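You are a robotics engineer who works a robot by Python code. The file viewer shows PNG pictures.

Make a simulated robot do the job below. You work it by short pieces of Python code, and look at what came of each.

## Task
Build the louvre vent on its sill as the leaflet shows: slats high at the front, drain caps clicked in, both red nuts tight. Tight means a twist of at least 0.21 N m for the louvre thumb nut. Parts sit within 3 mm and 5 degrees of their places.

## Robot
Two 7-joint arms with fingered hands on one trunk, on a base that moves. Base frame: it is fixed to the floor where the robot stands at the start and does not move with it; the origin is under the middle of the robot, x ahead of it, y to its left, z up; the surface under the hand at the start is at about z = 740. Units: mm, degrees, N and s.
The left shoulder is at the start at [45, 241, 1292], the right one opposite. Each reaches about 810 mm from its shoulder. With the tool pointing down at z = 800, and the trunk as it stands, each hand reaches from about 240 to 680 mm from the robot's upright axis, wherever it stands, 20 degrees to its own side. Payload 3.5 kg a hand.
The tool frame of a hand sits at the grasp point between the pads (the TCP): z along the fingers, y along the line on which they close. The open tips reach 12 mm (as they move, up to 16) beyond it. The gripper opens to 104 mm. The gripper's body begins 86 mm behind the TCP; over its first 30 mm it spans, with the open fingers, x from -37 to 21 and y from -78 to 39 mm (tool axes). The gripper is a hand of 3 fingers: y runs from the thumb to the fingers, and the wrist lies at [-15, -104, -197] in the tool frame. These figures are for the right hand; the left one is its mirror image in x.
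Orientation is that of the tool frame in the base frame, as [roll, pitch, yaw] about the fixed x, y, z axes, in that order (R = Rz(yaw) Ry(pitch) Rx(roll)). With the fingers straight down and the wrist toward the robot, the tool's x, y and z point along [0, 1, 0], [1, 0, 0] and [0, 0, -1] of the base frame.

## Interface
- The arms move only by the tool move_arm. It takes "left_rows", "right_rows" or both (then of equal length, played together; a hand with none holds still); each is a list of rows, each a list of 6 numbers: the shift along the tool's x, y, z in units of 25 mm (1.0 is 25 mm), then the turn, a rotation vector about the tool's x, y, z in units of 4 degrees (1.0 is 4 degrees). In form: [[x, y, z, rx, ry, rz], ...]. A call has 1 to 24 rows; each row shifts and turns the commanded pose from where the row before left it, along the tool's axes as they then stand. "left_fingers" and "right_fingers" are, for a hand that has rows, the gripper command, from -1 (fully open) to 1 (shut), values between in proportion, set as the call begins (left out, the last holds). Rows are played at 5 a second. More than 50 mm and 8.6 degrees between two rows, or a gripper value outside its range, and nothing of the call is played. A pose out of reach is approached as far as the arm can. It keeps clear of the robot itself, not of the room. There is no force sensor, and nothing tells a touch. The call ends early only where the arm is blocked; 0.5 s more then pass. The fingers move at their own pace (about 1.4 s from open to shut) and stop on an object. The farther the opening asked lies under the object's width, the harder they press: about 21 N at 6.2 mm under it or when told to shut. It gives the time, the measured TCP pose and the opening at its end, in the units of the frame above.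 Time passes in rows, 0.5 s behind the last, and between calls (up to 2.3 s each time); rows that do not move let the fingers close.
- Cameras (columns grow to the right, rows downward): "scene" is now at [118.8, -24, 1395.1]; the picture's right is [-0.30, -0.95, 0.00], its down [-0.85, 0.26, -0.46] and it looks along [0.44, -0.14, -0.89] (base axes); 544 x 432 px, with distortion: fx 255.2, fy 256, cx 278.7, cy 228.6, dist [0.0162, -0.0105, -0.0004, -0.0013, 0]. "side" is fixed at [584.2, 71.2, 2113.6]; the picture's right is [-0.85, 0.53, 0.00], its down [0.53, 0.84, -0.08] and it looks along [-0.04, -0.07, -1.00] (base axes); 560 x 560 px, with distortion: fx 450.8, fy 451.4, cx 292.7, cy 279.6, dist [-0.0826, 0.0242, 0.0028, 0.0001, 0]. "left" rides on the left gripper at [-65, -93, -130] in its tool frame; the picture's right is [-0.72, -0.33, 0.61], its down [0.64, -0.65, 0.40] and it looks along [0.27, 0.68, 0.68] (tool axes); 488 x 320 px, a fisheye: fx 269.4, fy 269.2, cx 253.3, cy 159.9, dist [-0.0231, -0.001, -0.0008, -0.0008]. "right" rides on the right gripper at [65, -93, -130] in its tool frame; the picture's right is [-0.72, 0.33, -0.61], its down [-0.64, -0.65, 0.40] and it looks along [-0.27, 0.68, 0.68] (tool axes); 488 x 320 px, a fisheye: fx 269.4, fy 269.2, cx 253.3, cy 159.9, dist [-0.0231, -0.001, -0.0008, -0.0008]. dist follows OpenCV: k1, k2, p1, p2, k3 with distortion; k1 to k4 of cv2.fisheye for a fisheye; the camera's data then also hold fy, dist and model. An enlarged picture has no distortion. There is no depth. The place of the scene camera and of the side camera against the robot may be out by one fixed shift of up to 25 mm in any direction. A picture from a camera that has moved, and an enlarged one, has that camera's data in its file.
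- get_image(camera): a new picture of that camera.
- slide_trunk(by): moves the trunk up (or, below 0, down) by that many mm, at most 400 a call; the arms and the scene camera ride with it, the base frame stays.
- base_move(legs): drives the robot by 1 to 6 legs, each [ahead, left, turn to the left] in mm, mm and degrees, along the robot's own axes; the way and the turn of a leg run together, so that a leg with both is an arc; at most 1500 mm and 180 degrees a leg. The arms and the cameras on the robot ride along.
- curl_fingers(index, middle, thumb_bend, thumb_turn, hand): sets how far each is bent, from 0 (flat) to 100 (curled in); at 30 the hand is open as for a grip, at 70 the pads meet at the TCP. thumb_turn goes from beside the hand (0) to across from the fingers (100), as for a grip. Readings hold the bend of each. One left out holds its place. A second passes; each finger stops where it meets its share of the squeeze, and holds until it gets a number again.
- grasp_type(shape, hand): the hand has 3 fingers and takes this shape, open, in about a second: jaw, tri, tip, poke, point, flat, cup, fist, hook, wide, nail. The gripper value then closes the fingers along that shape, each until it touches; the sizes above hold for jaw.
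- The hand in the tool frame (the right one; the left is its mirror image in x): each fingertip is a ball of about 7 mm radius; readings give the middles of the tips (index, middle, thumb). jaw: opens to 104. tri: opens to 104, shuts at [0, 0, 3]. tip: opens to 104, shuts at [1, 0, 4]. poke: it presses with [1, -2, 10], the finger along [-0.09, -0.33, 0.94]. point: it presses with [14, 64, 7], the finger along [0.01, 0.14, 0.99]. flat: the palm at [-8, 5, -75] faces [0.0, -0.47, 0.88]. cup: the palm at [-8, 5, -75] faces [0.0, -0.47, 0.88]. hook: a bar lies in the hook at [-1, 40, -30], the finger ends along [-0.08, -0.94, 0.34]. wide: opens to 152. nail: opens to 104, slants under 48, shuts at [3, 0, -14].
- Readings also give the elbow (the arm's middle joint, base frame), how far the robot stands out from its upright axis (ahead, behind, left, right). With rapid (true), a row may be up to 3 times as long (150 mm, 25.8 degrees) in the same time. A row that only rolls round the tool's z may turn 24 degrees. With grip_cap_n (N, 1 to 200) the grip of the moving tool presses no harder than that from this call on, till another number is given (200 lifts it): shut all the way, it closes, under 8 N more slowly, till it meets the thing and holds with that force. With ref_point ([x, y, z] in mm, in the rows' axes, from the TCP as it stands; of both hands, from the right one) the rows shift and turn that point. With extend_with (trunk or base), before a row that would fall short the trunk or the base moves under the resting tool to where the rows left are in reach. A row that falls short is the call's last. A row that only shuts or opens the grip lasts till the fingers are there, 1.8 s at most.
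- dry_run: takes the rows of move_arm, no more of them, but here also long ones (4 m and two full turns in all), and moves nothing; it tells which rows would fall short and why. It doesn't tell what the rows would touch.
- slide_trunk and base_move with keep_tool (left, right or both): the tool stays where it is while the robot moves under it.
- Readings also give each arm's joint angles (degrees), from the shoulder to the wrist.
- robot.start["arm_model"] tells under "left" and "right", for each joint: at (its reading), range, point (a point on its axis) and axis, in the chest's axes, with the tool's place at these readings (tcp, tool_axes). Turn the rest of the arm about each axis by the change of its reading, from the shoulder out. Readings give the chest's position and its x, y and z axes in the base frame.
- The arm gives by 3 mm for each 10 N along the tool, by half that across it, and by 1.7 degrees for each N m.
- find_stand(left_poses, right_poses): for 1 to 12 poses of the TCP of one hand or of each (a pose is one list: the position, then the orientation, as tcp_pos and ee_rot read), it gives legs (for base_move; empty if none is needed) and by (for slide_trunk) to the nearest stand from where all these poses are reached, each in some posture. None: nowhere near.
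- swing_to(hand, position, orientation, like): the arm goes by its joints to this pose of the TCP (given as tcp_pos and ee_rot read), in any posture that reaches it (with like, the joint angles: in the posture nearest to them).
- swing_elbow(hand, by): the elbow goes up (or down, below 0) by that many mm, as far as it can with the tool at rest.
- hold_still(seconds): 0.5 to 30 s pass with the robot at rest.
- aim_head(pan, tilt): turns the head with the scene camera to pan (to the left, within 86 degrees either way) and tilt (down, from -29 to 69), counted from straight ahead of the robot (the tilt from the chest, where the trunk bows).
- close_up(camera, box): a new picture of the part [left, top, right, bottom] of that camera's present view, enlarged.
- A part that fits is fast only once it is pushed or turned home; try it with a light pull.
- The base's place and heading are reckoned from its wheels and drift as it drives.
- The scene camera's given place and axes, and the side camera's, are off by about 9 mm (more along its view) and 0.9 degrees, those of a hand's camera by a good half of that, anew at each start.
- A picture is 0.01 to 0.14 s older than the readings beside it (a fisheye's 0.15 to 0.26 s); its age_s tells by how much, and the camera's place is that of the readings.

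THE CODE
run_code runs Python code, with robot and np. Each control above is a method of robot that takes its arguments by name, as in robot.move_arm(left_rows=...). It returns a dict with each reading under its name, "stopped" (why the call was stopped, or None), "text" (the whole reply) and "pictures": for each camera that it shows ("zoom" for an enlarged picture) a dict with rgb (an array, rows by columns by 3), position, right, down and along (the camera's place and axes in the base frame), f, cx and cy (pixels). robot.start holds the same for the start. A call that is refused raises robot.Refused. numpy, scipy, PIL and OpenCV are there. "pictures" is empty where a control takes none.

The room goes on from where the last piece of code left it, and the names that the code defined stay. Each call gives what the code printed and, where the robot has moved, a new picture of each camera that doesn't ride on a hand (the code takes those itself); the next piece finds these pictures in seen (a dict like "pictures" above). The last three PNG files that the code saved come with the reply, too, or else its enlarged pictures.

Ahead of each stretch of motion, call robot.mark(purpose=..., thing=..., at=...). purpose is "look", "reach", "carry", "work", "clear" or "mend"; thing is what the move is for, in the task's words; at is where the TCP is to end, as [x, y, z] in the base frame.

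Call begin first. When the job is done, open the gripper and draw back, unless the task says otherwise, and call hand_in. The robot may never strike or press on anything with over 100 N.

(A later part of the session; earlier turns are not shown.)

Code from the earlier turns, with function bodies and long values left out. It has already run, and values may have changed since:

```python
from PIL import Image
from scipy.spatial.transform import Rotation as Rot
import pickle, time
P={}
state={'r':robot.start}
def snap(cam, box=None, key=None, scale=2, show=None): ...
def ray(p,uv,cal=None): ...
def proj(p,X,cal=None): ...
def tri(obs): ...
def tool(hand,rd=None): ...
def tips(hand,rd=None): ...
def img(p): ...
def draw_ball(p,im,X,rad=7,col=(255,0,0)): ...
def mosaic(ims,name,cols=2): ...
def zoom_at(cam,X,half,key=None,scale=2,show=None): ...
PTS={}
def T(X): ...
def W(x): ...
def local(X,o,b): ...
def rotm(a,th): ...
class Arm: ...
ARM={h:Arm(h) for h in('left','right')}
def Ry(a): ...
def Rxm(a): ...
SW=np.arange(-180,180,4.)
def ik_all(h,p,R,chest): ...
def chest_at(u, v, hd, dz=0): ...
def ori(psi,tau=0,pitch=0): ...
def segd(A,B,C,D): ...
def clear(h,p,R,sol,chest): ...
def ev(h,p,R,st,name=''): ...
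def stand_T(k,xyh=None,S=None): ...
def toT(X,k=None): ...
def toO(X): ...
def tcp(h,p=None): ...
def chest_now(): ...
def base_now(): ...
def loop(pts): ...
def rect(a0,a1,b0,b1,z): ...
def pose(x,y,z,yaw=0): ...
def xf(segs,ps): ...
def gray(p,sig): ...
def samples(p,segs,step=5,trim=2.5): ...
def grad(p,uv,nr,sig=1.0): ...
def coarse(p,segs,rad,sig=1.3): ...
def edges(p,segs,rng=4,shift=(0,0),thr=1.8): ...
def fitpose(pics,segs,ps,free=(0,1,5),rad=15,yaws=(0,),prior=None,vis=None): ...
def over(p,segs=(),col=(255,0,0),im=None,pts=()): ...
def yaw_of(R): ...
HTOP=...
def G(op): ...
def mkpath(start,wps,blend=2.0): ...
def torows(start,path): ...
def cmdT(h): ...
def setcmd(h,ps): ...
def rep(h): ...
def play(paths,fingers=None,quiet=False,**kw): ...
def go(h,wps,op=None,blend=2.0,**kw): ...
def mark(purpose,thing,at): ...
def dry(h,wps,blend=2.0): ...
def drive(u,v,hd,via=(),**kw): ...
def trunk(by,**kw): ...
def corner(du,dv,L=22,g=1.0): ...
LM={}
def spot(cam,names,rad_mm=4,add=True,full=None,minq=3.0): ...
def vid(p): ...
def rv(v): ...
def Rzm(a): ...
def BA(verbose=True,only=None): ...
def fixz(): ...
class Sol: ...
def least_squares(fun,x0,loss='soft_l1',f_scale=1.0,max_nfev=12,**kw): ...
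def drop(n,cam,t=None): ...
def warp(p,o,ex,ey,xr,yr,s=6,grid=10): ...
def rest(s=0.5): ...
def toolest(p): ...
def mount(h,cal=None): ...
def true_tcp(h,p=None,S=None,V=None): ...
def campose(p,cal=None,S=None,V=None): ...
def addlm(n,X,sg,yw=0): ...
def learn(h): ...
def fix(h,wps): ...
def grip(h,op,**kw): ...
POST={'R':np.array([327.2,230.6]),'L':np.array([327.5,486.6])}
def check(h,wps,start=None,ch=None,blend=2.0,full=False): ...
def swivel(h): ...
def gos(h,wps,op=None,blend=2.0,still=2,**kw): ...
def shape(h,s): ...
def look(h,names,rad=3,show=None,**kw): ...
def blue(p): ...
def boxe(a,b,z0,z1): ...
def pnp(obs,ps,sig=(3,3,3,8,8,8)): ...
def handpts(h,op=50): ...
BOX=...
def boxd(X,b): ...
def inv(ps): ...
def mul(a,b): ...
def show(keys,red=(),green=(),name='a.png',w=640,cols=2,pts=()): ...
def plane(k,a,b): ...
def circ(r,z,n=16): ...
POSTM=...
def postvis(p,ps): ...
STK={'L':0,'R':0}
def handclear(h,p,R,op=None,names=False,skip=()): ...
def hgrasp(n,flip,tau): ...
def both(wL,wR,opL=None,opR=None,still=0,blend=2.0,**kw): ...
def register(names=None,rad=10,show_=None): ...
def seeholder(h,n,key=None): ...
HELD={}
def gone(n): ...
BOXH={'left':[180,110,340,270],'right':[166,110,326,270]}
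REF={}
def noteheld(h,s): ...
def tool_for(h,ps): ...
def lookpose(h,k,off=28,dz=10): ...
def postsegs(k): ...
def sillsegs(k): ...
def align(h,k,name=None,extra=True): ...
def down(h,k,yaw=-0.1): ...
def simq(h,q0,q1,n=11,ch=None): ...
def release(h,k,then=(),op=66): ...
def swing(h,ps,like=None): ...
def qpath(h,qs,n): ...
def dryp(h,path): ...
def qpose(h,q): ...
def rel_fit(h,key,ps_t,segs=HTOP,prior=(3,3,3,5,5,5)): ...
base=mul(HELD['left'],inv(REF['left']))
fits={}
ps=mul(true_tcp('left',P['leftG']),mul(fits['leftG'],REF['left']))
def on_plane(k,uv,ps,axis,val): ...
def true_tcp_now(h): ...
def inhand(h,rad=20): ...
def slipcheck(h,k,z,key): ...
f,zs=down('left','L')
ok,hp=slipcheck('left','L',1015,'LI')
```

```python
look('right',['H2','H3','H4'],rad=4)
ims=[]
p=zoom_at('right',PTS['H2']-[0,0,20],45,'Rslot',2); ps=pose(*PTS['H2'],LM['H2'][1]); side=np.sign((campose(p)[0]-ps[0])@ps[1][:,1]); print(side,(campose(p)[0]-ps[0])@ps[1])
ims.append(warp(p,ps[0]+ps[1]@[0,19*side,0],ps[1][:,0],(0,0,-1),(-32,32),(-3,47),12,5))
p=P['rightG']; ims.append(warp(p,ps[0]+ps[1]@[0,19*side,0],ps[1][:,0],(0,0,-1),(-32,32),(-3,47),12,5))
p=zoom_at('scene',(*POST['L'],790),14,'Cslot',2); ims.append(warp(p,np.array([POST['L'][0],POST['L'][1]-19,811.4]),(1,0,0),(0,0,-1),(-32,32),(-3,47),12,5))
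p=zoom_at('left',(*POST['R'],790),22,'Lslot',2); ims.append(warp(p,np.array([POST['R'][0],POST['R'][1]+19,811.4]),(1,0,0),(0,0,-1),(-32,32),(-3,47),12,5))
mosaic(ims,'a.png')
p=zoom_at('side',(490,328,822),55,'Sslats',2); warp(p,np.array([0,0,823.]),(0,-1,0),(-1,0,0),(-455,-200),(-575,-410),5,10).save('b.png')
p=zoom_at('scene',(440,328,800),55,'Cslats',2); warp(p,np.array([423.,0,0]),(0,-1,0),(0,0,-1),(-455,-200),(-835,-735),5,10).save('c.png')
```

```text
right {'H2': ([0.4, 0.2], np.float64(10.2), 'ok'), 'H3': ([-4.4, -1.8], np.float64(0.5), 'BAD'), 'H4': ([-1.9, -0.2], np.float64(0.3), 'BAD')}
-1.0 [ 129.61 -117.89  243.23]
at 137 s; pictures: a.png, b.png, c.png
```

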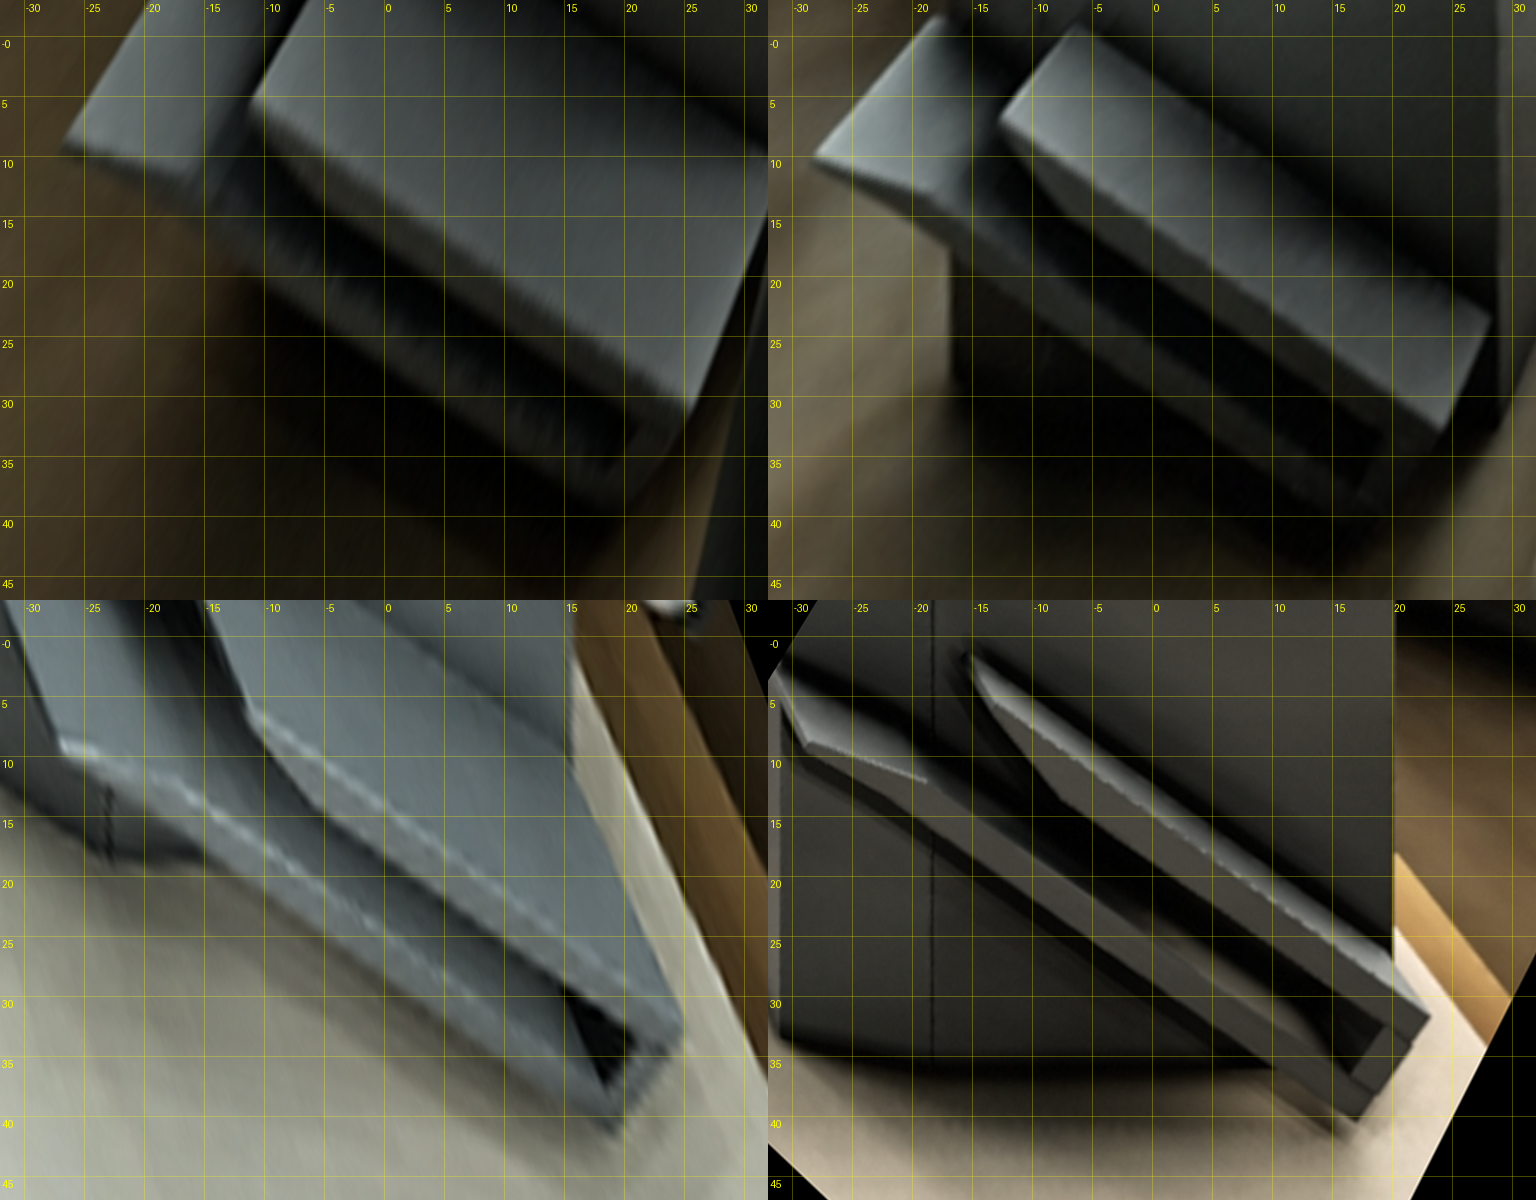

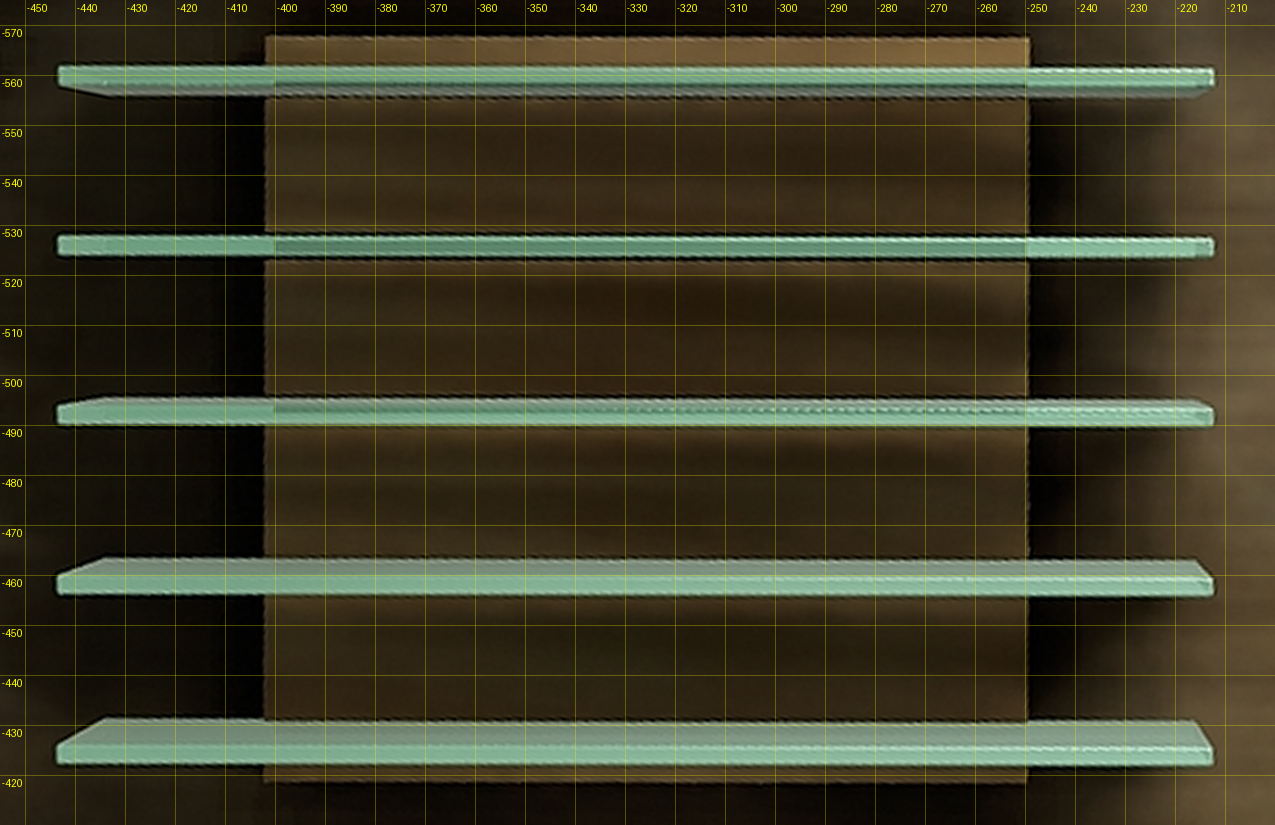

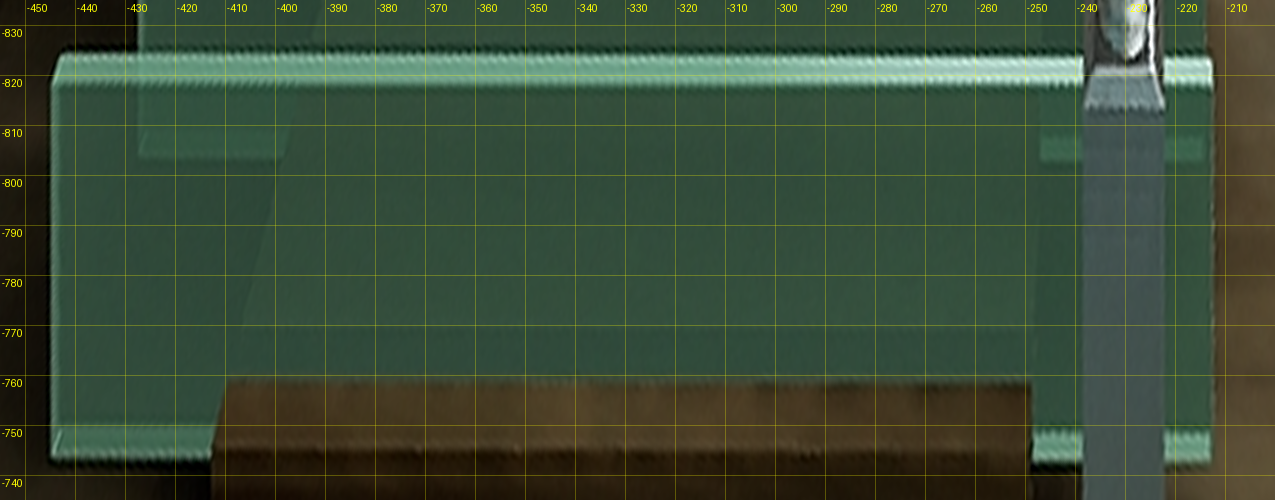

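```python
def simik(h,q,path,ch=None,Wt=np.ones(7),lim=15.,sub=3,out=False):
    cp,cR=ch or chest_now(); q=np.array(q,float); A_=ARM[h]; Q=[]; p0,R0,_,_=A_.fk(q)
    for p2,R2 in path:
        p2=(np.array(p2)-cp)@cR; R2=cR.T@R2; w=Rot.from_matrix(R2@R0.T).as_rotvec(); n=max(sub,int(np.linalg.norm(p2-p0)/12),int(np.degrees(np.linalg.norm(w))/3))
        for a in np.linspace(0,1,n+1)[1:]:
            pt=p0+(p2-p0)*a; Rt=Rot.from_rotvec(w*a).as_matrix()@R0
            for it in range(2):
                p,R,pts,ax=A_.fk(q); J=np.r_[np.cross(ax,p-pts).T/300,ax.T]; e=np.r_[(pt-p)/300,Rot.from_matrix(Rt@R.T).as_rotvec()]
                m=np.minimum(q-A_.rng[:,0],A_.rng[:,1]-q); Wi=np.clip(m/lim,0.02,1)**2/Wt
                dq=np.degrees(Wi*(J.T@np.linalg.solve((J*Wi)@J.T+1e-6*np.eye(6),e))); q=np.clip(q+dq,A_.rng[:,0],A_.rng[:,1])
        p,R,pts,ax=A_.fk(q); Q.append((q.copy(),np.linalg.norm(p-p2),cR@pts[3]+cp,cR@pts[5]+cp)); p0,R0=p2,R2
    return Q if out else q
c1=chest_at(-84.5,292,0); c2=chest_at(-63,257,0); c3=(c2[0]+[0,0,70],Ry(2.1))
tests=[('left',c1,[68,62,-64,124,51,-79,59],[((468,592,960),ori(-5)),((479,592,800),ori(0))],[48,40,-71,68,34,-37,46]),
('left',c1,[46,35,-71,59,31,-31,46],[((462,580,955),ori(0)),((440,425,965),ori(0)),((315,305,860),ori(0)),((305.5,297,806),ori(0))],[42,14,-88,94,1,-80,87]),
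('left',c1,[39,36,-83,110,2,-74,84],[((268,420,835),ori(-45,-15)),((275,500,830),ori(-85,-23)),((290,590,825),ori(-85,-23)),((428,507,779),ori(-75.6,-23))],[71,37,-122,72,19,4,25]),
('left',c1,[73,63,-123,114,18,-14,19],[((255,590,850),ori(-45,5)),((349,676,840),ori(-10,30)),((389,676,822),ori(-2,35))],[68,57,-124,60,30,31,97]),
('right',c1,[35,42,-10,121,40,-101,28],[((300,70,990),ori(-10,-20)),((243,170,880),ori(-5,-35)),((245,340,835),ori(-4,-35)),((314,361,809),ori(-4,-35))],[6,3,-42,90,-6,-42,62]),
('right',c1,[6,2,-41,86,-7,-38,62],[((299,298,797),ori(90,55))],[25,26,-82,95,-40,-32,10]),
('right',c1,[10,-1,-48,88,-24,-69,53],[((243,290,835),ori(-5,-15)),((243,185,840),ori(-20,-30)),((318,141,822),ori(-29,-35))],[-10,22,-25,110,-10,-44,81]),
('right',c3,[-9,18,-24,99,-13,-34,82],[((335,157,1043),ori(0,-35)),((330,202,1051),ori(0,-35))],[9,20,-27,127,24,-72,51]),
('right',c3,[7,17,-32,120,17,-66,50],[((328,231,800),ori(0,-35))],[6,13,-38,77,20,-24,39]),
('right',c3,[6,13,-38,77,20,-24,39],[((345,110,880),ori(5,-35))],[11,40,-42,94,48,-27,35]),
('left',c3,[-7,25,7,120,51,-67,17],[((329,486,802),ori(0,35))],[-4,17,-2,76,67,-39,-22])]
for Wt in (np.ones(7),np.array([2,2,2,2,1,1,1.])):
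    print(Wt)
    for h,ch,qa,path,qb in tests: print(h,(simik(h,qa,path,ch,Wt)-qb).round().astype(int))
```

```text
[1. 1. 1. 1. 1. 1. 1.]
left [ 1  0 -1  0 -1  0  2]
left [-1  1  2  1  0  0 -1]
left [ 0  0 -1  0 -1  0  1]
left [ 10  -6 -23   0  24   5 -11]
right [ -8 -12  15   0   3   2 -23]
right [-1  0  1  0  1  1 -1]
right [ 0 -2  2  1  1  0 -3]
right [  6  13 -12   4  -2   5  17]
right [-3  0  1  3 -3  1  4]
right [-3  1  2  3 -2  0  1]
left [-2  0  2  2  0 -2  1]
[2. 2. 2. 2. 1. 1. 1.]
left [ 2  0 -4  0  0  1  3]
left [-2  1  2  1 -1  0 -1]
left [  3  -1  -6   0  34   1 -29]
left [ -23    3   43    0  133  -60 -152]
right [ -5  -7   8   0   1   1 -12]
right [ -9  -2  12   0   6   6 -15]
right [ 2  2 -2  1 -1 -1  3]
right [ 2  8 -6  4 -2  2 10]
right [-3  0  1  3 -3  1  4]
right [-5 -1  6  3 -1 -2 -3]
left [-2  1  2  2  0 -2  1]
at 137 s; pictures: none, as the robot has not moved
```

```python
def chest_at(u,v,hd,dz=0):
    R=Rzm(hd); return np.array([u,v,0])+R@[24.5,0,1293.3+dz], R@Ry(max(0,3.9-dz*0.026))
def sim(h,wps,q=None,start=None,ch=None,blend=2.0,full=False,op=None,tag=''):
    ch=ch or chest_now(); q=np.array(state['r'][h+'_joint angles']) if q is None else q
    if start is None:
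        p,R,_,_=ARM[h].fk(q); start=(ch[1]@p+ch[0],ch[1]@R)
    path=mkpath(start,wps,blend); Q=simik(h,q,path,ch,out=True); rows=[]; worst={}
    for (p,R),(qq,err,el,wr) in zip(path,Q):
        m=np.minimum(qq-ARM[h].rng[:,0],ARM[h].rng[:,1]-qq); d=handclear(h,p,R,op,True)
        for k in POST: d['arm'+k]=round(float(segd(el[None],wr[None],np.r_[POST[k],771],np.r_[POST[k],1012])[0]-45-8))
        d['elbowwall']=round(893-el[1]-72); d['torso']=round(float(segd(el[None],wr[None],ch[0]-ch[1][:,0]*25,ch[0]-ch[1][:,0]*25-[0,0,700])[0]-185))
        for k,v in d.items():
            if v<30: worst[k]=min(worst.get(k,99),v)
        rows.append((m.min(),m.argmin()+1,abs(qq[5]),err))
        if full: print(p.round(),qq.round(),el.round(),{k:v for k,v in d.items() if v<30})
    rows=np.array(rows); i=rows[:,0].argmin()
    print(f'{tag} {h} {len(path)} rows; margin {rows[i,0]:.0f} (j{rows[i,1]:.0f}) min|q6| {rows[:,2].min():.0f} err {rows[:,3].max():.1f}',worst,'q',Q[-1][0].round().astype(int).tolist(),'elbow',Q[-1][2].round())
    return Q[-1][0]
SL=np.array([np.cos(np.radians(35)),0,-np.sin(np.radians(35))]); SN=np.array([np.sin(np.radians(35)),0,np.cos(np.radians(35))])
def slotc(lv): return np.r_[(POST['L']+POST['R'])/2,769.4+42*lv-21]
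STK['L']=1; state['op']=20; BOX['slats']=((456,211,739),(562,446,821)); ch0=chest_now()
q=sim('left',[(cmdT('left')[0]+[0,55,40],cmdT('left')[1]),((330,560,1000),ori(0,20)),((385,470,1050),ori(0))],op=66,tag='retreat')
for B in((-110,150,0,70),(-130,190,0,70),(-110,150,0,0),(-90,190,-15,70),(-130,190,0,0)):
    ch=chest_at(*B); print(B)
    q1=sim('left',[((424,330,850),ori(0)),((424,330,808),ori(0))],q,ch=ch,tag='pick')
    for sag in(0,15):
        Ri=ori(0,0,55+sag); c=slotc(1)
        q2=sim('left',[((424,330,840),ori(0)),((405,358,900),ori(0,0,10)),((300,358,895),ori(0,0,45)),(c-SL*105+[0,0,10],Ri),(c-SL*40,Ri)],q1,ch=ch,tag='insert')
    q3=sim('left',[(c-SL*80,Ri),((235,440,900),ori(0,10,25)),((240,600,880),ori(-10,28))],q2,ch=ch,tag='back')
```

```text
retreat left 10 rows; margin 21 (j4) min|q6| 40 err 0.0 {'postL': 10} q [19, 25, -21, 122, 15, -93, 29] elbow [  77.  616. 1107.]
(-110, 150, 0, 70)
pick left 8 rows; margin 24 (j6) min|q6| 43 err 0.0 {'postR': 4, 'slats': 8} q [24, 10, -30, 62, 1, -43, 30] elbow [  68.  430. 1093.]
insert left 12 rows; margin 4 (j2) min|q6| 3 err 0.0 {'postR': 5, 'slats': 19, 'torso': -27} q [-6, -16, 31, 56, -42, 54, 18] elbow [ -81.  319. 1068.]
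insert left 13 rows; margin 0 (j4) min|q6| 6 err 222.7 {'postR': 5, 'slats': 19, 'torso': -30} q [26, 7, 40, 2, -37, 105, -11] elbow [  76.  446. 1100.]
back left 16 rows; margin 0 (j4) min|q6| 16 err 929.7 {'postL': 8} q [29, 8, 79, 70, -164, 104, 108] elbow [  72.  461. 1102.]
(-130, 190, 0, 70)
pick left 8 rows; margin 23 (j6) min|q6| 42 err 0.0 {'postR': 4, 'slats': 8} q [29, 4, -32, 52, -2, -42, 34] elbow [  75.  437. 1106.]
insert left 12 rows; margin 1 (j2) min|q6| 6 err 0.6 {'postR': 5, 'slats': 19, 'torso': -48} q [0, -22, 38, 51, -50, 56, 15] elbow [ -75.  334. 1075.]
insert left 13 rows; margin 0 (j1) min|q6| 2 err 872.0 {'postR': 5, 'slats': 19, 'torso': -49} q [-66, 88, 80, 2, -164, -115, -160] elbow [ -66.  733. 1365.]
back left 31 rows; margin 0 (j1) min|q6| 7 err 1042.5 {'wall': -41, 'torso': -31} q [170, 13, 147, 59, -13, 110, -172] elbow [  -1.  514. 1641.]
(-110, 150, 0, 0)
pick left 7 rows; margin 23 (j6) min|q6| 58 err 0.0 {'postR': 4, 'slats': 8} q [24, 14, -28, 80, 5, -58, 29] elbow [  61.  450. 1023.]
insert left 12 rows; margin 3 (j2) min|q6| 3 err 0.0 {'postR': 5, 'slats': 19, 'torso': -33} q [-16, -20, 22, 83, -46, 39, 29] elbow [-136.  299. 1012.]
insert left 13 rows; margin 2 (j2) min|q6| 15 err 0.0 {'postR': 5, 'slats': 19, 'torso': -34} q [-5, -19, 33, 61, -41, 67, 19] elbow [ -88.  307. 1002.]
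back left 13 rows; margin 3 (j2) min|q6| 18 err 0.0 {'torso': -34} q [-6, 34, 31, 85, -103, 79, 148] elbow [ -81.  573. 1051.]
(-90, 190, -15, 70)
pick left 8 rows; margin 23 (j4) min|q6| 51 err 0.0 {'postR': 2, 'slats': 8} q [7, 19, -21, 83, -5, -51, 43] elbow [  85.  481. 1076.]
insert left 12 rows; margin 19 (j7) min|q6| 13 err 0.1 {'postR': 5, 'slats': 19} q [-18, 10, -23, 62, -134, -62, 153] elbow [ -50.  471. 1073.]
insert left 13 rows; margin 0 (j4) min|q6| 22 err 55.0 {'postR': 5, 'slats': 19} q [12, 1, -75, 2, -92, -106, 172] elbow [  67.  373. 1066.]
back left 14 rows; margin 0 (j4) min|q6| 5 err 936.5 {'torso': -86} q [73, 89, -147, 89, -123, -35, 172] elbow [ 104.  699. 1333.]
(-130, 190, 0, 0)
pick left 7 rows; margin 23 (j6) min|q6| 58 err 0.0 {'postR': 4, 'slats': 8} q [29, 8, -31, 72, 1, -58, 32] elbow [  66.  460. 1031.]
insert left 12 rows; margin 17 (j2) min|q6| 3 err 4.0 {'postR': 5, 'slats': 19, 'torso': 14} q [-6, 18, -37, 80, -117, -46, 134] elbow [-116.  506. 1000.]
insert left 13 rows; margin 22 (j7) min|q6| 24 err 7.5 {'postR': 5, 'slats': 19} q [3, 15, -48, 57, -126, -71, 150] elbow [-70. 487. 995.]
back left 13 rows; margin 17 (j4) min|q6| 5 err 0.1 {} q [41, 83, -81, 90, -21, 23, 122] elbow [ -44.  727. 1243.]
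at 137 s; pictures: none, as the robot has not moved
```

```python
def q_at(h,p,R,ch,sw):
    s=ik_all(h,np.array(p,float),R,ch)
    if s is None: return None
    i=np.argmin(abs(SW-sw)); return s['qa'][i]
def metrics(h,q,path,ch):
    Q=simik(h,q,path,ch,out=True,sub=2); q=np.array([x[0] for x in Q]); el=np.array([x[2] for x in Q]); wr=np.array([x[3] for x in Q])
    m=np.minimum(q-ARM[h].rng[:,0],ARM[h].rng[:,1]-q); m[:,3]=np.minimum(m[:,3],q[:,3]-25)
    post=min(segd(el,wr,np.r_[POST[k],771],np.r_[POST[k],1012]).min()-53 for k in POST); tc=ch[0]-ch[1][:,0]*25
    return dict(m=m.min(),q6=np.abs(q[:,5]).min(),post=post,torso=segd(el,wr,tc,tc-[0,0,700]).min()-185,wall=893-72-el[:,1].max(),err=max(x[1] for x in Q)),q[-1]
def slatpath(lv,tau,sag):
    us=424+34*(lv-1); c=slotc(lv); Ri=Ry(-55-sag)@ori(0,tau); zt=c[2]+21+85
    return [((us,329,808),ori(0,tau)),((us,329,845),ori(0,tau)),((us-20,358,zt),Ry(-10)@ori(0,tau)),((300,358,zt),Ry(-45)@ori(0,tau)),(c-SL*105+[0,0,10],Ri),(c-SL*40,Ri)]
rng=np.random.default_rng(0); t0=time.time()
for lv in(1,3,5):
    res=[]
    for n in range(170):
        B=(rng.uniform(-190,-60),rng.uniform(130,260),rng.choice([0,-15,-30]),rng.choice([-150,-100,-50,0,50]));sw=rng.choice([40,60,80]); ch=chest_at(*B)
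        if min(np.hypot(B[0]-a,B[1]-b) for a,b in((-303,503),(-374,400),(-450,368),(-533,346)))<270: continue
        path=slatpath(lv,8,8); q=q_at('left',*path[0],ch,sw)
        if q is None or q[3]<28: continue
        m,qe=metrics('left',q,path,ch); sc=min(m['m'],m['q6']*0.8,m['post'],m['torso']+10,m['wall'],30-m['err']*10); res.append((sc,np.round(B).tolist(),int(sw),{k:round(v) for k,v in m.items()},qe.round().astype(int).tolist()))
    res.sort(key=lambda x:-x[0]); print(lv,len(res),round(time.time()-t0))
    for r in res[:7]: print(round(r[0]),*r[1:])
```

```text
1 161 6
30 [-189.0, 172.0, 0.0, -50.0] 80 {'m': 30, 'q6': 42, 'post': 48, 'torso': 126, 'wall': 195, 'err': 0} [23, 35, -75, 78, -92, -66, 142]
29 [-181.0, 175.0, 0.0, -50.0] 80 {'m': 29, 'q6': 43, 'post': 46, 'torso': 119, 'wall': 191, 'err': 0} [23, 36, -77, 80, -92, -67, 141]
29 [-129.0, 249.0, 0.0, 0.0] 80 {'m': 29, 'q6': 47, 'post': 33, 'torso': 29, 'wall': 168, 'err': 0} [24, 22, -94, 66, -86, -82, 141]
28 [-114.0, 202.0, 0.0, 0.0] 80 {'m': 28, 'q6': 46, 'post': 34, 'torso': 56, 'wall': 180, 'err': 0} [18, 29, -86, 71, -93, -79, 144]
27 [-140.0, 209.0, -15.0, 0.0] 60 {'m': 27, 'q6': 52, 'post': 35, 'torso': 65, 'wall': 188, 'err': 0} [-4, 29, -52, 74, -108, -73, 145]
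26 [-160.0, 220.0, 0.0, 0.0] 80 {'m': 26, 'q6': 41, 'post': 43, 'torso': 71, 'wall': 184, 'err': 0} [23, 24, -85, 64, -91, -75, 146]
26 [-139.0, 248.0, 0.0, -50.0] 60 {'m': 26, 'q6': 58, 'post': 37, 'torso': 36, 'wall': 170, 'err': 0} [15, 27, -72, 83, -97, -67, 131]
3 146 13
21 [-152.0, 182.0, -15.0, 50.0] 80 {'m': 21, 'q6': 27, 'post': 37, 'torso': 94, 'wall': 181, 'err': 0} [8, 43, -76, 85, -88, -85, 141]
21 [-146.0, 174.0, -15.0, 50.0] 80 {'m': 21, 'q6': 27, 'post': 36, 'torso': 97, 'wall': 183, 'err': 0} [7, 44, -76, 86, -89, -86, 141]
20 [-131.0, 234.0, -15.0, 50.0] 60 {'m': 20, 'q6': 37, 'post': 22, 'torso': 41, 'wall': 162, 'err': 0} [-2, 34, -62, 86, -98, -78, 134]
19 [-141.0, 223.0, -15.0, 50.0] 80 {'m': 19, 'q6': 31, 'post': 28, 'torso': 56, 'wall': 166, 'err': 0} [14, 39, -85, 85, -84, -90, 136]
18 [-123.0, 246.0, -15.0, 50.0] 60 {'m': 20, 'q6': 39, 'post': 18, 'torso': 27, 'wall': 157, 'err': 0} [0, 33, -65, 86, -97, -80, 132]
16 [-91.0, 241.0, 0.0, 50.0] 40 {'m': 16, 'q6': 36, 'post': 34, 'torso': 11, 'wall': 226, 'err': 0} [-8, 21, -49, 83, -122, -57, 140]
16 [-137.0, 246.0, -15.0, 50.0] 80 {'m': 16, 'q6': 33, 'post': 25, 'torso': 36, 'wall': 161, 'err': 0} [17, 36, -89, 85, -81, -93, 133]
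5 102 19
-14 [-114.0, 156.0, -15.0, 50.0] 40 {'m': 0, 'q6': 27, 'post': 57, 'torso': -24, 'wall': 261, 'err': 1} [-30, -23, 29, 111, -47, 39, 47]
-24 [-100.0, 187.0, -15.0, 50.0] 60 {'m': 0, 'q6': 28, 'post': 43, 'torso': 61, 'wall': 152, 'err': 5} [-10, 51, -61, 112, -94, -82, 125]
-27 [-145.0, 246.0, -30.0, 50.0] 60 {'m': 0, 'q6': 30, 'post': 36, 'torso': 43, 'wall': 155, 'err': 6} [-8, 51, -64, 112, -87, -96, 121]
-44 [-91.0, 200.0, -15.0, 50.0] 80 {'m': 0, 'q6': 26, 'post': 42, 'torso': 46, 'wall': 155, 'err': 7} [15, 53, -93, 112, -85, -99, 123]
-62 [-91.0, 149.0, -15.0, 50.0] 40 {'m': 0, 'q6': 20, 'post': 45, 'torso': -14, 'wall': 273, 'err': 9} [-34, -23, 29, 112, -44, 42, 46]
-66 [-89.0, 172.0, -15.0, 50.0] 80 {'m': 0, 'q6': 25, 'post': 45, 'torso': 69, 'wall': 164, 'err': 10} [11, 57, -90, 112, -87, -98, 127]
-72 [-136.0, 230.0, -30.0, 50.0] 80 {'m': 0, 'q6': 27, 'post': 42, 'torso': 47, 'wall': 179, 'err': 10} [12, 55, -91, 113, -79, -111, 125]
at 137 s; pictures: none, as the robot has not moved
```

```python
STK['L']=0; state['op']=66
w=release('left','L',[((320,555,930),ori(0,25))]); q=sim('left',w); go('left',w)
mark('reach','slat',(424,329,850))
drive(-125,243,0); trunk(-70); rest()
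register(['H4','H7','H9','Ht','H3','H2','rN','sgNL'])
print(tcp('left')[0],tcp('right')[0],state['r']['chest position'],swivel('left'))
TS=10; state['op']=18
for nm,w in (('front',[((225,480,880),ori(0,15)),((245,345,885),ori(0,TS)),((424,329,845),ori(0,TS))]),('top',[((330,500,1045),ori(0,15)),((390,380,1010),ori(0,TS)),((424,329,845),ori(0,TS))])):
    q=sim('left',w,tag=nm); s=ik_all('left',np.array(w[-1][0],float),w[-1][1],chest_now()); print('sw',SW[np.abs(s['qa']-q).sum(1).argmin()])
    print(metrics('left',q,slatpath(1,TS,8),chest_now()))
for sw in(50,60,70,80): q=q_at('left',(424,329,845),ori(0,TS),chest_now(),sw); print(sw,chest_now()[1]@ARM['left'].fk(q)[2][3]+chest_now()[0],metrics('left',q,slatpath(1,TS,8),chest_now()))
```

```text
left 7 rows; margin 37 (j4) min|q6| 39 err 0.0 {'postL': 22} q [-12, 30, 6, 107, 53, -56, 6] elbow [ -64.  653. 1106.]
left t=140.4 tcp [320.57 555.44 929.5 ] off cmd [ 0.57  0.44 -0.5 ] [ 0.1  -0.09  0.21] open 67.1 q [-11, 30, 7, 107, 52, -56, 6] elbow [ -65.  651. 1105.] chest z 1363.6
legs [[-62.0, -13.8, -0.2]] stopped None base [-126.74  242.78   -0.13] stand 3
trunk None [-11.3, 260.2, 1292.5] [0.9346, -0.349, -0.0683] [-388.0, 366.0]
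scene {'H4': ([-0.3, 0.4], np.float64(28.8), 'ok'), 'H7': ([-0.2, 0.2], np.float64(15.8), 'ok'), 'H9': ([1.0, 5.8], np.float64(0.5), 'BAD')}
scene {'Ht': ([-0.0, 0.2], np.float64(14.7), 'ok'), 'H3': ([0.1, -0.1], np.float64(28.2), 'ok'), 'H2': ([-0.0, -0.1], np.float64(29.8), 'ok'), 'sgNL': ([0.4, 0.1], np.float64(17.6), 'ok')}
stand 3 [0.75 2.79 0.2 ]
('scene', 143.6) [ 0.    0.    0.02 -0.03 -0.01  0.  ]
rms 0.18 []
base [-127.19  242.88   -0.14]
[259.58 541.07 860.5 ] [282.98  97.25 807.7 ] [-11.1, 260.2, 1292.5] 44.0
front left 11 rows; margin 15 (j4) min|q6| 49 err 0.0 {'postR': 28} q [27, 3, -25, 78, 4, -61, 29] elbow [  62.  486. 1024.]
sw 20.0
({'m': np.float64(3.9000460742944902), 'q6': np.float64(4.198931843763532), 'post': np.float64(50.74841704287442), 'torso': np.float64(-34.18476846644489), 'wall': np.float64(301.7686580941148), 'err': np.float64(0.015334819632639817)}, array([ -9.88, -18.32,  13.42,  67.55, -36.28,  51.28,  18.78]))
top left 14 rows; margin 20 (j4) min|q6| 49 err 0.0 {'postL': -2, 'postR': 28} q [33, 12, -41, 78, 12, -59, 43] elbow [  85.  530. 1041.]
sw 40.0
({'m': np.float64(19.580070938896796), 'q6': np.float64(17.862166065490285), 'post': np.float64(44.40580394865283), 'torso': np.float64(36.52367021232135), 'wall': np.float64(246.2840620546997), 'err': np.float64(0.22314546510378888)}, array([  -0.7 ,   14.83,  -44.79,   67.51, -130.82,  -55.74,  152.42]))
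50 [  98.86  549.2  1056.04] ({'m': np.float64(23.04899125044531), 'q6': np.float64(35.929852854090264), 'post': np.float64(39.880587191952344), 'torso': np.float64(36.52372123276663), 'wall': np.float64(222.95094445221616), 'err': np.float64(0.02799224061199032)}, array([   2.9 ,   17.85,  -53.06,   67.51, -121.94,  -59.73,  148.95]))
60 [ 117.3   567.26 1077.55] ({'m': np.float64(26.88091848738955), 'q6': np.float64(49.025585395367216), 'post': np.float64(34.90141629065616), 'torso': np.float64(36.526254272683616), 'wall': np.float64(185.95692412983544), 'err': np.float64(0.01714141351293963)}, array([   9.73,   21.55,  -67.11,   67.51, -108.85,  -66.94,  145.12]))
70 [ 129.97  575.95 1093.88] ({'m': np.float64(28.308028107267546), 'q6': np.float64(47.50650213324164), 'post': np.float64(32.1650443274483), 'torso': np.float64(36.52777743222106), 'wall': np.float64(172.65381356262606), 'err': np.float64(0.011952479462888922)}, array([  14.68,   23.05,  -76.62,   67.51, -100.98,  -71.96,  143.69]))
80 [ 148.93  583.56 1120.55] ({'m': np.float64(29.056884518513783), 'q6': np.float64(44.889569417190984), 'post': np.float64(28.414259092977275), 'torso': np.float64(36.529484114098295), 'wall': np.float64(164.4279051408887), 'err': np.float64(0.007676549562546002)}, array([ 22.18,  23.83, -90.57,  67.51, -90.18, -79.38, 142.94]))
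at 144 s; pictures: scene, side, 612_zoom.png, 613_zoom.png, 614_zoom.png
```

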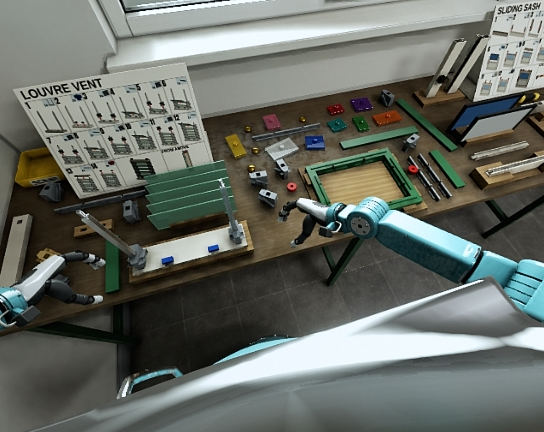

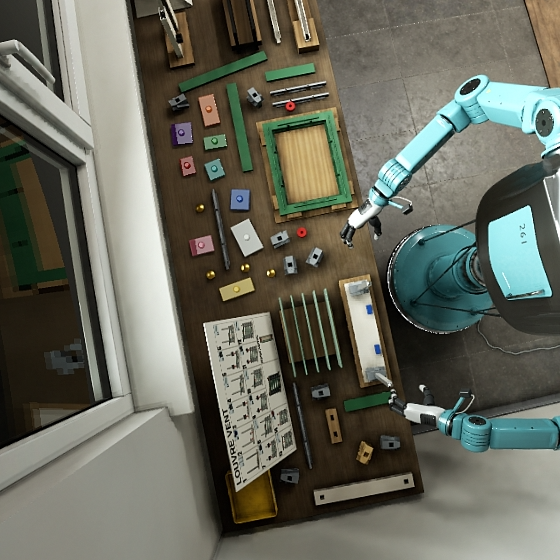

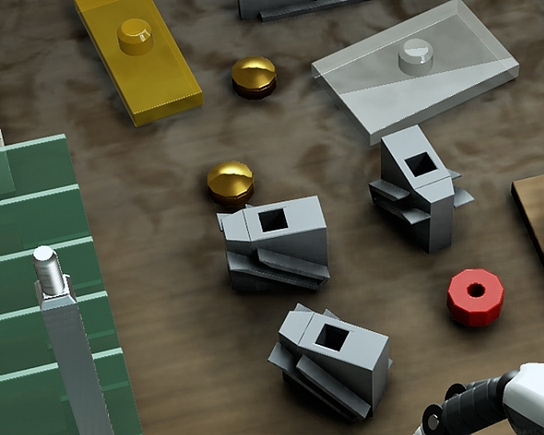

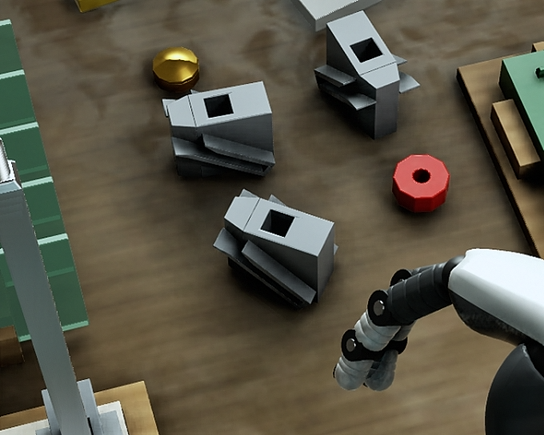

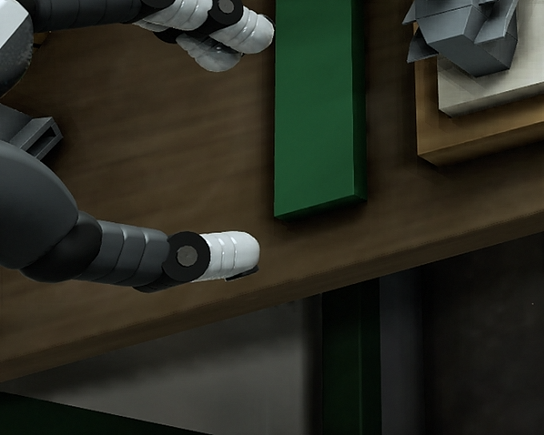

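```python
import inspect, time
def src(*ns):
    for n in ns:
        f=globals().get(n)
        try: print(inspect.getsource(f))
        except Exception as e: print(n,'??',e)
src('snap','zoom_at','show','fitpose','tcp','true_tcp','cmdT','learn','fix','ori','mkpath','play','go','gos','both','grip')
```

```text
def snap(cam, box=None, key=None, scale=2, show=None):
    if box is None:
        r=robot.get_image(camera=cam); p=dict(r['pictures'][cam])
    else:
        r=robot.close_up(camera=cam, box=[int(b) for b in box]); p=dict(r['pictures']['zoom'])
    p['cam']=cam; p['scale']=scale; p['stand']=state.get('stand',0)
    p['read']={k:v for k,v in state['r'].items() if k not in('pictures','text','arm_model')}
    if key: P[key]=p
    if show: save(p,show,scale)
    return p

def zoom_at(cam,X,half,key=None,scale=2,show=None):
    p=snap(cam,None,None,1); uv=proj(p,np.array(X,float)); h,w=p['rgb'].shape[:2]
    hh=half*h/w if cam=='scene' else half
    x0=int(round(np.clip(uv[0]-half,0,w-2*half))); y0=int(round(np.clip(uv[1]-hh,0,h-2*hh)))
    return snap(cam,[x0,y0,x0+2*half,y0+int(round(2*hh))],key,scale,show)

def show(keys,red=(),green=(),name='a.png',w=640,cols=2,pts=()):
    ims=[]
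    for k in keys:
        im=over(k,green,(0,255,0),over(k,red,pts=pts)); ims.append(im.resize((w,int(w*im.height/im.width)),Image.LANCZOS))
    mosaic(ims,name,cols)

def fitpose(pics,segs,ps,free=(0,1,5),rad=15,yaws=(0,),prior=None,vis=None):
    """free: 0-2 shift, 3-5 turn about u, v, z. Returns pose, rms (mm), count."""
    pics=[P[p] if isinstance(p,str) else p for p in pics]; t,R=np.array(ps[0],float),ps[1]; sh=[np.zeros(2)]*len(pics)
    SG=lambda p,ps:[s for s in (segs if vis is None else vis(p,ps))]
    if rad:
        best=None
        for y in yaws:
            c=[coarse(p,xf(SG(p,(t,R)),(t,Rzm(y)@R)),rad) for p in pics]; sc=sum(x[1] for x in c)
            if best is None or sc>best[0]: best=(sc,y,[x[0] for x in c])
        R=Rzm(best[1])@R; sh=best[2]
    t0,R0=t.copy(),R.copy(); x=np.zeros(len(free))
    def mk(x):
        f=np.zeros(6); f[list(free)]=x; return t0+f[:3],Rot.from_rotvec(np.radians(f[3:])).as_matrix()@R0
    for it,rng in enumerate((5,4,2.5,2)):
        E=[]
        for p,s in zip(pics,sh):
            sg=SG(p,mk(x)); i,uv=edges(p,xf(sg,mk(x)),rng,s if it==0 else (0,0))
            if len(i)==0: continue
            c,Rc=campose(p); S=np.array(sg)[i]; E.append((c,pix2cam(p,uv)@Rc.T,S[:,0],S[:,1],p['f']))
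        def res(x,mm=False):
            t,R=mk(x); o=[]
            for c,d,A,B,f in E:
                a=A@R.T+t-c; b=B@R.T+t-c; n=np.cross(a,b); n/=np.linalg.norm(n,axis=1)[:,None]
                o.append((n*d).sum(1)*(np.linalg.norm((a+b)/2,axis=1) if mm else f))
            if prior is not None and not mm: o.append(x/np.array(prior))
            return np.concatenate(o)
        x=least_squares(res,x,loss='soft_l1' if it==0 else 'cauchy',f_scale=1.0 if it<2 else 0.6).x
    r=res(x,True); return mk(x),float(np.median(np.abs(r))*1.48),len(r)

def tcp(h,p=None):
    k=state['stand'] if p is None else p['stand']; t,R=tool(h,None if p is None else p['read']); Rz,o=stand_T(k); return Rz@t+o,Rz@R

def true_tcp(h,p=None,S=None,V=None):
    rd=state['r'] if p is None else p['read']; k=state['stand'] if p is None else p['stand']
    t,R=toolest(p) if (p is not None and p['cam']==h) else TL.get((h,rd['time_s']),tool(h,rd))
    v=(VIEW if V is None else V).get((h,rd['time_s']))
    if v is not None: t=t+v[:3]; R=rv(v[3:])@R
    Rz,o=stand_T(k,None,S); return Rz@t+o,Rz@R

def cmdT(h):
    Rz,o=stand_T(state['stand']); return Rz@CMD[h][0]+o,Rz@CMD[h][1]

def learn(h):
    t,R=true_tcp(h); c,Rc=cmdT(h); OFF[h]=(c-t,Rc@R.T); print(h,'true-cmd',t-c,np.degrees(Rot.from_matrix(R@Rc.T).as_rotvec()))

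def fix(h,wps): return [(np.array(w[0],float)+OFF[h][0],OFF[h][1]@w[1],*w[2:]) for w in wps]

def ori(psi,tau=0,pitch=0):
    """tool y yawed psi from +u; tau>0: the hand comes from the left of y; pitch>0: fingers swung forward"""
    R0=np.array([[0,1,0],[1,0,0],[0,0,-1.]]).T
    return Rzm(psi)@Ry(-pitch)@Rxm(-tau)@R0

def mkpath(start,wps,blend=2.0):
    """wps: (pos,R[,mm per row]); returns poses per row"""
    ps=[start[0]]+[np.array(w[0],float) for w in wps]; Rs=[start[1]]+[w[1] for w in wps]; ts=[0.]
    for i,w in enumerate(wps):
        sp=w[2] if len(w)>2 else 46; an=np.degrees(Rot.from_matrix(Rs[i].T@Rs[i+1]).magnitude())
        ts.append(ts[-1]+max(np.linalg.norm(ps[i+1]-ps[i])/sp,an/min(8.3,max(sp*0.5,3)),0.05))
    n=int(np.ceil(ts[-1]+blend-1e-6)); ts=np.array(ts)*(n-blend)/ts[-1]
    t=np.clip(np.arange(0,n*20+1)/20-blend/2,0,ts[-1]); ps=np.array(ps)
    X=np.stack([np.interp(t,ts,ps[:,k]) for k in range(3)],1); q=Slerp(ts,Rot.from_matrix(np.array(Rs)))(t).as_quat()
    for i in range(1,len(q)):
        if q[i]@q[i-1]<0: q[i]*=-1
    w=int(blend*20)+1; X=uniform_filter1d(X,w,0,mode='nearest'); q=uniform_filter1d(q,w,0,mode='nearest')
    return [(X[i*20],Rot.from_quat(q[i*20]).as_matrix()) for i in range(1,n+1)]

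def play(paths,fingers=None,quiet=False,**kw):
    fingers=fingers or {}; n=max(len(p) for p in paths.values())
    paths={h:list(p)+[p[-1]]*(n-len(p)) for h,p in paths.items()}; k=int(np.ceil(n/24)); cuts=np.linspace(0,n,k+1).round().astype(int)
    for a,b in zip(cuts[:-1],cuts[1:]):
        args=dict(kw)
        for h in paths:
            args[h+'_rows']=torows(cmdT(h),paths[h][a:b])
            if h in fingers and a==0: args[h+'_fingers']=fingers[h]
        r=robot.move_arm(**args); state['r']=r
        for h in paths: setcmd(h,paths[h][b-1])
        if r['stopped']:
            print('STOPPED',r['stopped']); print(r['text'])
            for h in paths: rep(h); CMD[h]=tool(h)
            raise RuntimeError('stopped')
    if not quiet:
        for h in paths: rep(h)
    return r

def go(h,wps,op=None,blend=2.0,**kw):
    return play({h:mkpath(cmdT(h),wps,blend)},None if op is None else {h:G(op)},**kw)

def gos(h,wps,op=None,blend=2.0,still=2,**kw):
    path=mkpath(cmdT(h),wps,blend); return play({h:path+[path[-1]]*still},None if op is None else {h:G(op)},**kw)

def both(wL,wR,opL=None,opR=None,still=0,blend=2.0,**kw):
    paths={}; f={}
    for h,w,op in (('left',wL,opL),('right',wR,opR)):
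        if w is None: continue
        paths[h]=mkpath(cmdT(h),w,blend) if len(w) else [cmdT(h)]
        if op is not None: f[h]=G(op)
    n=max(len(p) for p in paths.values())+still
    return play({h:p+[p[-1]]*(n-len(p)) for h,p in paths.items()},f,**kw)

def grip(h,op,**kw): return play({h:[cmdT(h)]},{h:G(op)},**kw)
at 144 s; pictures: none, as the robot has not moved
```

```python
snap('scene',None,'sc',2,'a.png'); zoom_at('scene',(400,350,800),110,'sz',2,'b.png'); zoom_at('side',(400,400,800),120,'sd',2,'c.png')
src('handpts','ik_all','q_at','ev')
print(state['r']['text'])
```

```text
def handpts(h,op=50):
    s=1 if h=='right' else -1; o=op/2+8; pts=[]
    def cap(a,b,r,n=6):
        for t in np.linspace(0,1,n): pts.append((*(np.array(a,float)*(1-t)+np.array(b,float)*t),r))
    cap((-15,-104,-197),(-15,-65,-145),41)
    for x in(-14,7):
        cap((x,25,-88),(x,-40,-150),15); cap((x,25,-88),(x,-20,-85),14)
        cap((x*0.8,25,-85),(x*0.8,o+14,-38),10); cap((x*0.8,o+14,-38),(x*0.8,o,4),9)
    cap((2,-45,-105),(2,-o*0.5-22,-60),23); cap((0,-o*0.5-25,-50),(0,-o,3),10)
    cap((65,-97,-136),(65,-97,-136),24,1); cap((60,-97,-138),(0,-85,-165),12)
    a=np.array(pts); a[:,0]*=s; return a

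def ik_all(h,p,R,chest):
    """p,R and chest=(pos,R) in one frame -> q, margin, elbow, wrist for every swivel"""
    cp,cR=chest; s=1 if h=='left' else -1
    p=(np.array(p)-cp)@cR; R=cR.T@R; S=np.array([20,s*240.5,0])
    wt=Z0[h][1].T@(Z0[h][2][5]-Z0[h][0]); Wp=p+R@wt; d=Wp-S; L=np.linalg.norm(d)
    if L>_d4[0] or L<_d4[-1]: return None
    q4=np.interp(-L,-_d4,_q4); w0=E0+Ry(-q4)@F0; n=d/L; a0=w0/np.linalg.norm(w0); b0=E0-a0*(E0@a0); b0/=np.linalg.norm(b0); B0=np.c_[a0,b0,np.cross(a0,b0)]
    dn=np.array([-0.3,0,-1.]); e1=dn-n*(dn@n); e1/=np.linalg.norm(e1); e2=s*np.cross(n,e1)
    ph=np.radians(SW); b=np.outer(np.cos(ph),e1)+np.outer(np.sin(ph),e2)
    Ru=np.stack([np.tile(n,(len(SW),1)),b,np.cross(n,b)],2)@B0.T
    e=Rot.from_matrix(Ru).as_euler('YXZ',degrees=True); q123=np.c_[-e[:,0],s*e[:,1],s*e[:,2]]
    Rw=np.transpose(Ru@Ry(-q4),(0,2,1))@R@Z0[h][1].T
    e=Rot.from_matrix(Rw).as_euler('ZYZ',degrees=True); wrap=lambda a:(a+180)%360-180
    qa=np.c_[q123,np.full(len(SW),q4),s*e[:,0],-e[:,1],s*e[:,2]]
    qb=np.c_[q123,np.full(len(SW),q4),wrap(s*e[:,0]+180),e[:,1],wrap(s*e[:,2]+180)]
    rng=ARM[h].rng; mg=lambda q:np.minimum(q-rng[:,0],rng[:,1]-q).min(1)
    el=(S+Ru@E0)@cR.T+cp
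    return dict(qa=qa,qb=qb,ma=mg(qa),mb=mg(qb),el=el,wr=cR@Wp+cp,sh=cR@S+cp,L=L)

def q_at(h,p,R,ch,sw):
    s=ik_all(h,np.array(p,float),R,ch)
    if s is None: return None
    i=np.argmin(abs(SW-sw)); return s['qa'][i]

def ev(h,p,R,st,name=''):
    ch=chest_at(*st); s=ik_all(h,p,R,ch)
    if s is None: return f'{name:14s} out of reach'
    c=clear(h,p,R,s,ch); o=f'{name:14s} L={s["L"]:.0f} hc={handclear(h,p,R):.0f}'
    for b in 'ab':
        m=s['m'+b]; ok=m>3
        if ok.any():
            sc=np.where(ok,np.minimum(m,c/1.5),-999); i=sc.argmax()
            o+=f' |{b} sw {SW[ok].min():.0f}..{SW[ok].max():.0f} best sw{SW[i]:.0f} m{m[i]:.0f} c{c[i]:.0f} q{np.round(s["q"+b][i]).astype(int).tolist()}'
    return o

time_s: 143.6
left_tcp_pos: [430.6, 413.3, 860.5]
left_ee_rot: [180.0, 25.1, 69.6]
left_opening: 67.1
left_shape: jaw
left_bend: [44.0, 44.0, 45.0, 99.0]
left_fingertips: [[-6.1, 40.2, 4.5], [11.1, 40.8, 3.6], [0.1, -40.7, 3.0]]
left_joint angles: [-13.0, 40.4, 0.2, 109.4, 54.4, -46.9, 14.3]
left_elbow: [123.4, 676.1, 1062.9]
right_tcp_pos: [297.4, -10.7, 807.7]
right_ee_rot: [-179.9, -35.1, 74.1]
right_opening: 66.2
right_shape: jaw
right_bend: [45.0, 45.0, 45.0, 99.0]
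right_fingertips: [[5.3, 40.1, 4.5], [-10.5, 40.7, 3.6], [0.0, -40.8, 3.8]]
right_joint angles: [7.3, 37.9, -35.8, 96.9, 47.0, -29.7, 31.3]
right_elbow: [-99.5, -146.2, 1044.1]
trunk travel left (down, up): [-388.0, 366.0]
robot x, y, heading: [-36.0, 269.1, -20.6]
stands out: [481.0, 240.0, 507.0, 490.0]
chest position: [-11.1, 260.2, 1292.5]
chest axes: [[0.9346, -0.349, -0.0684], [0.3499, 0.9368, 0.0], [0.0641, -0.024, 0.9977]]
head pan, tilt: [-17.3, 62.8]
at 144 s; pictures: a.png, b.png, c.png
```

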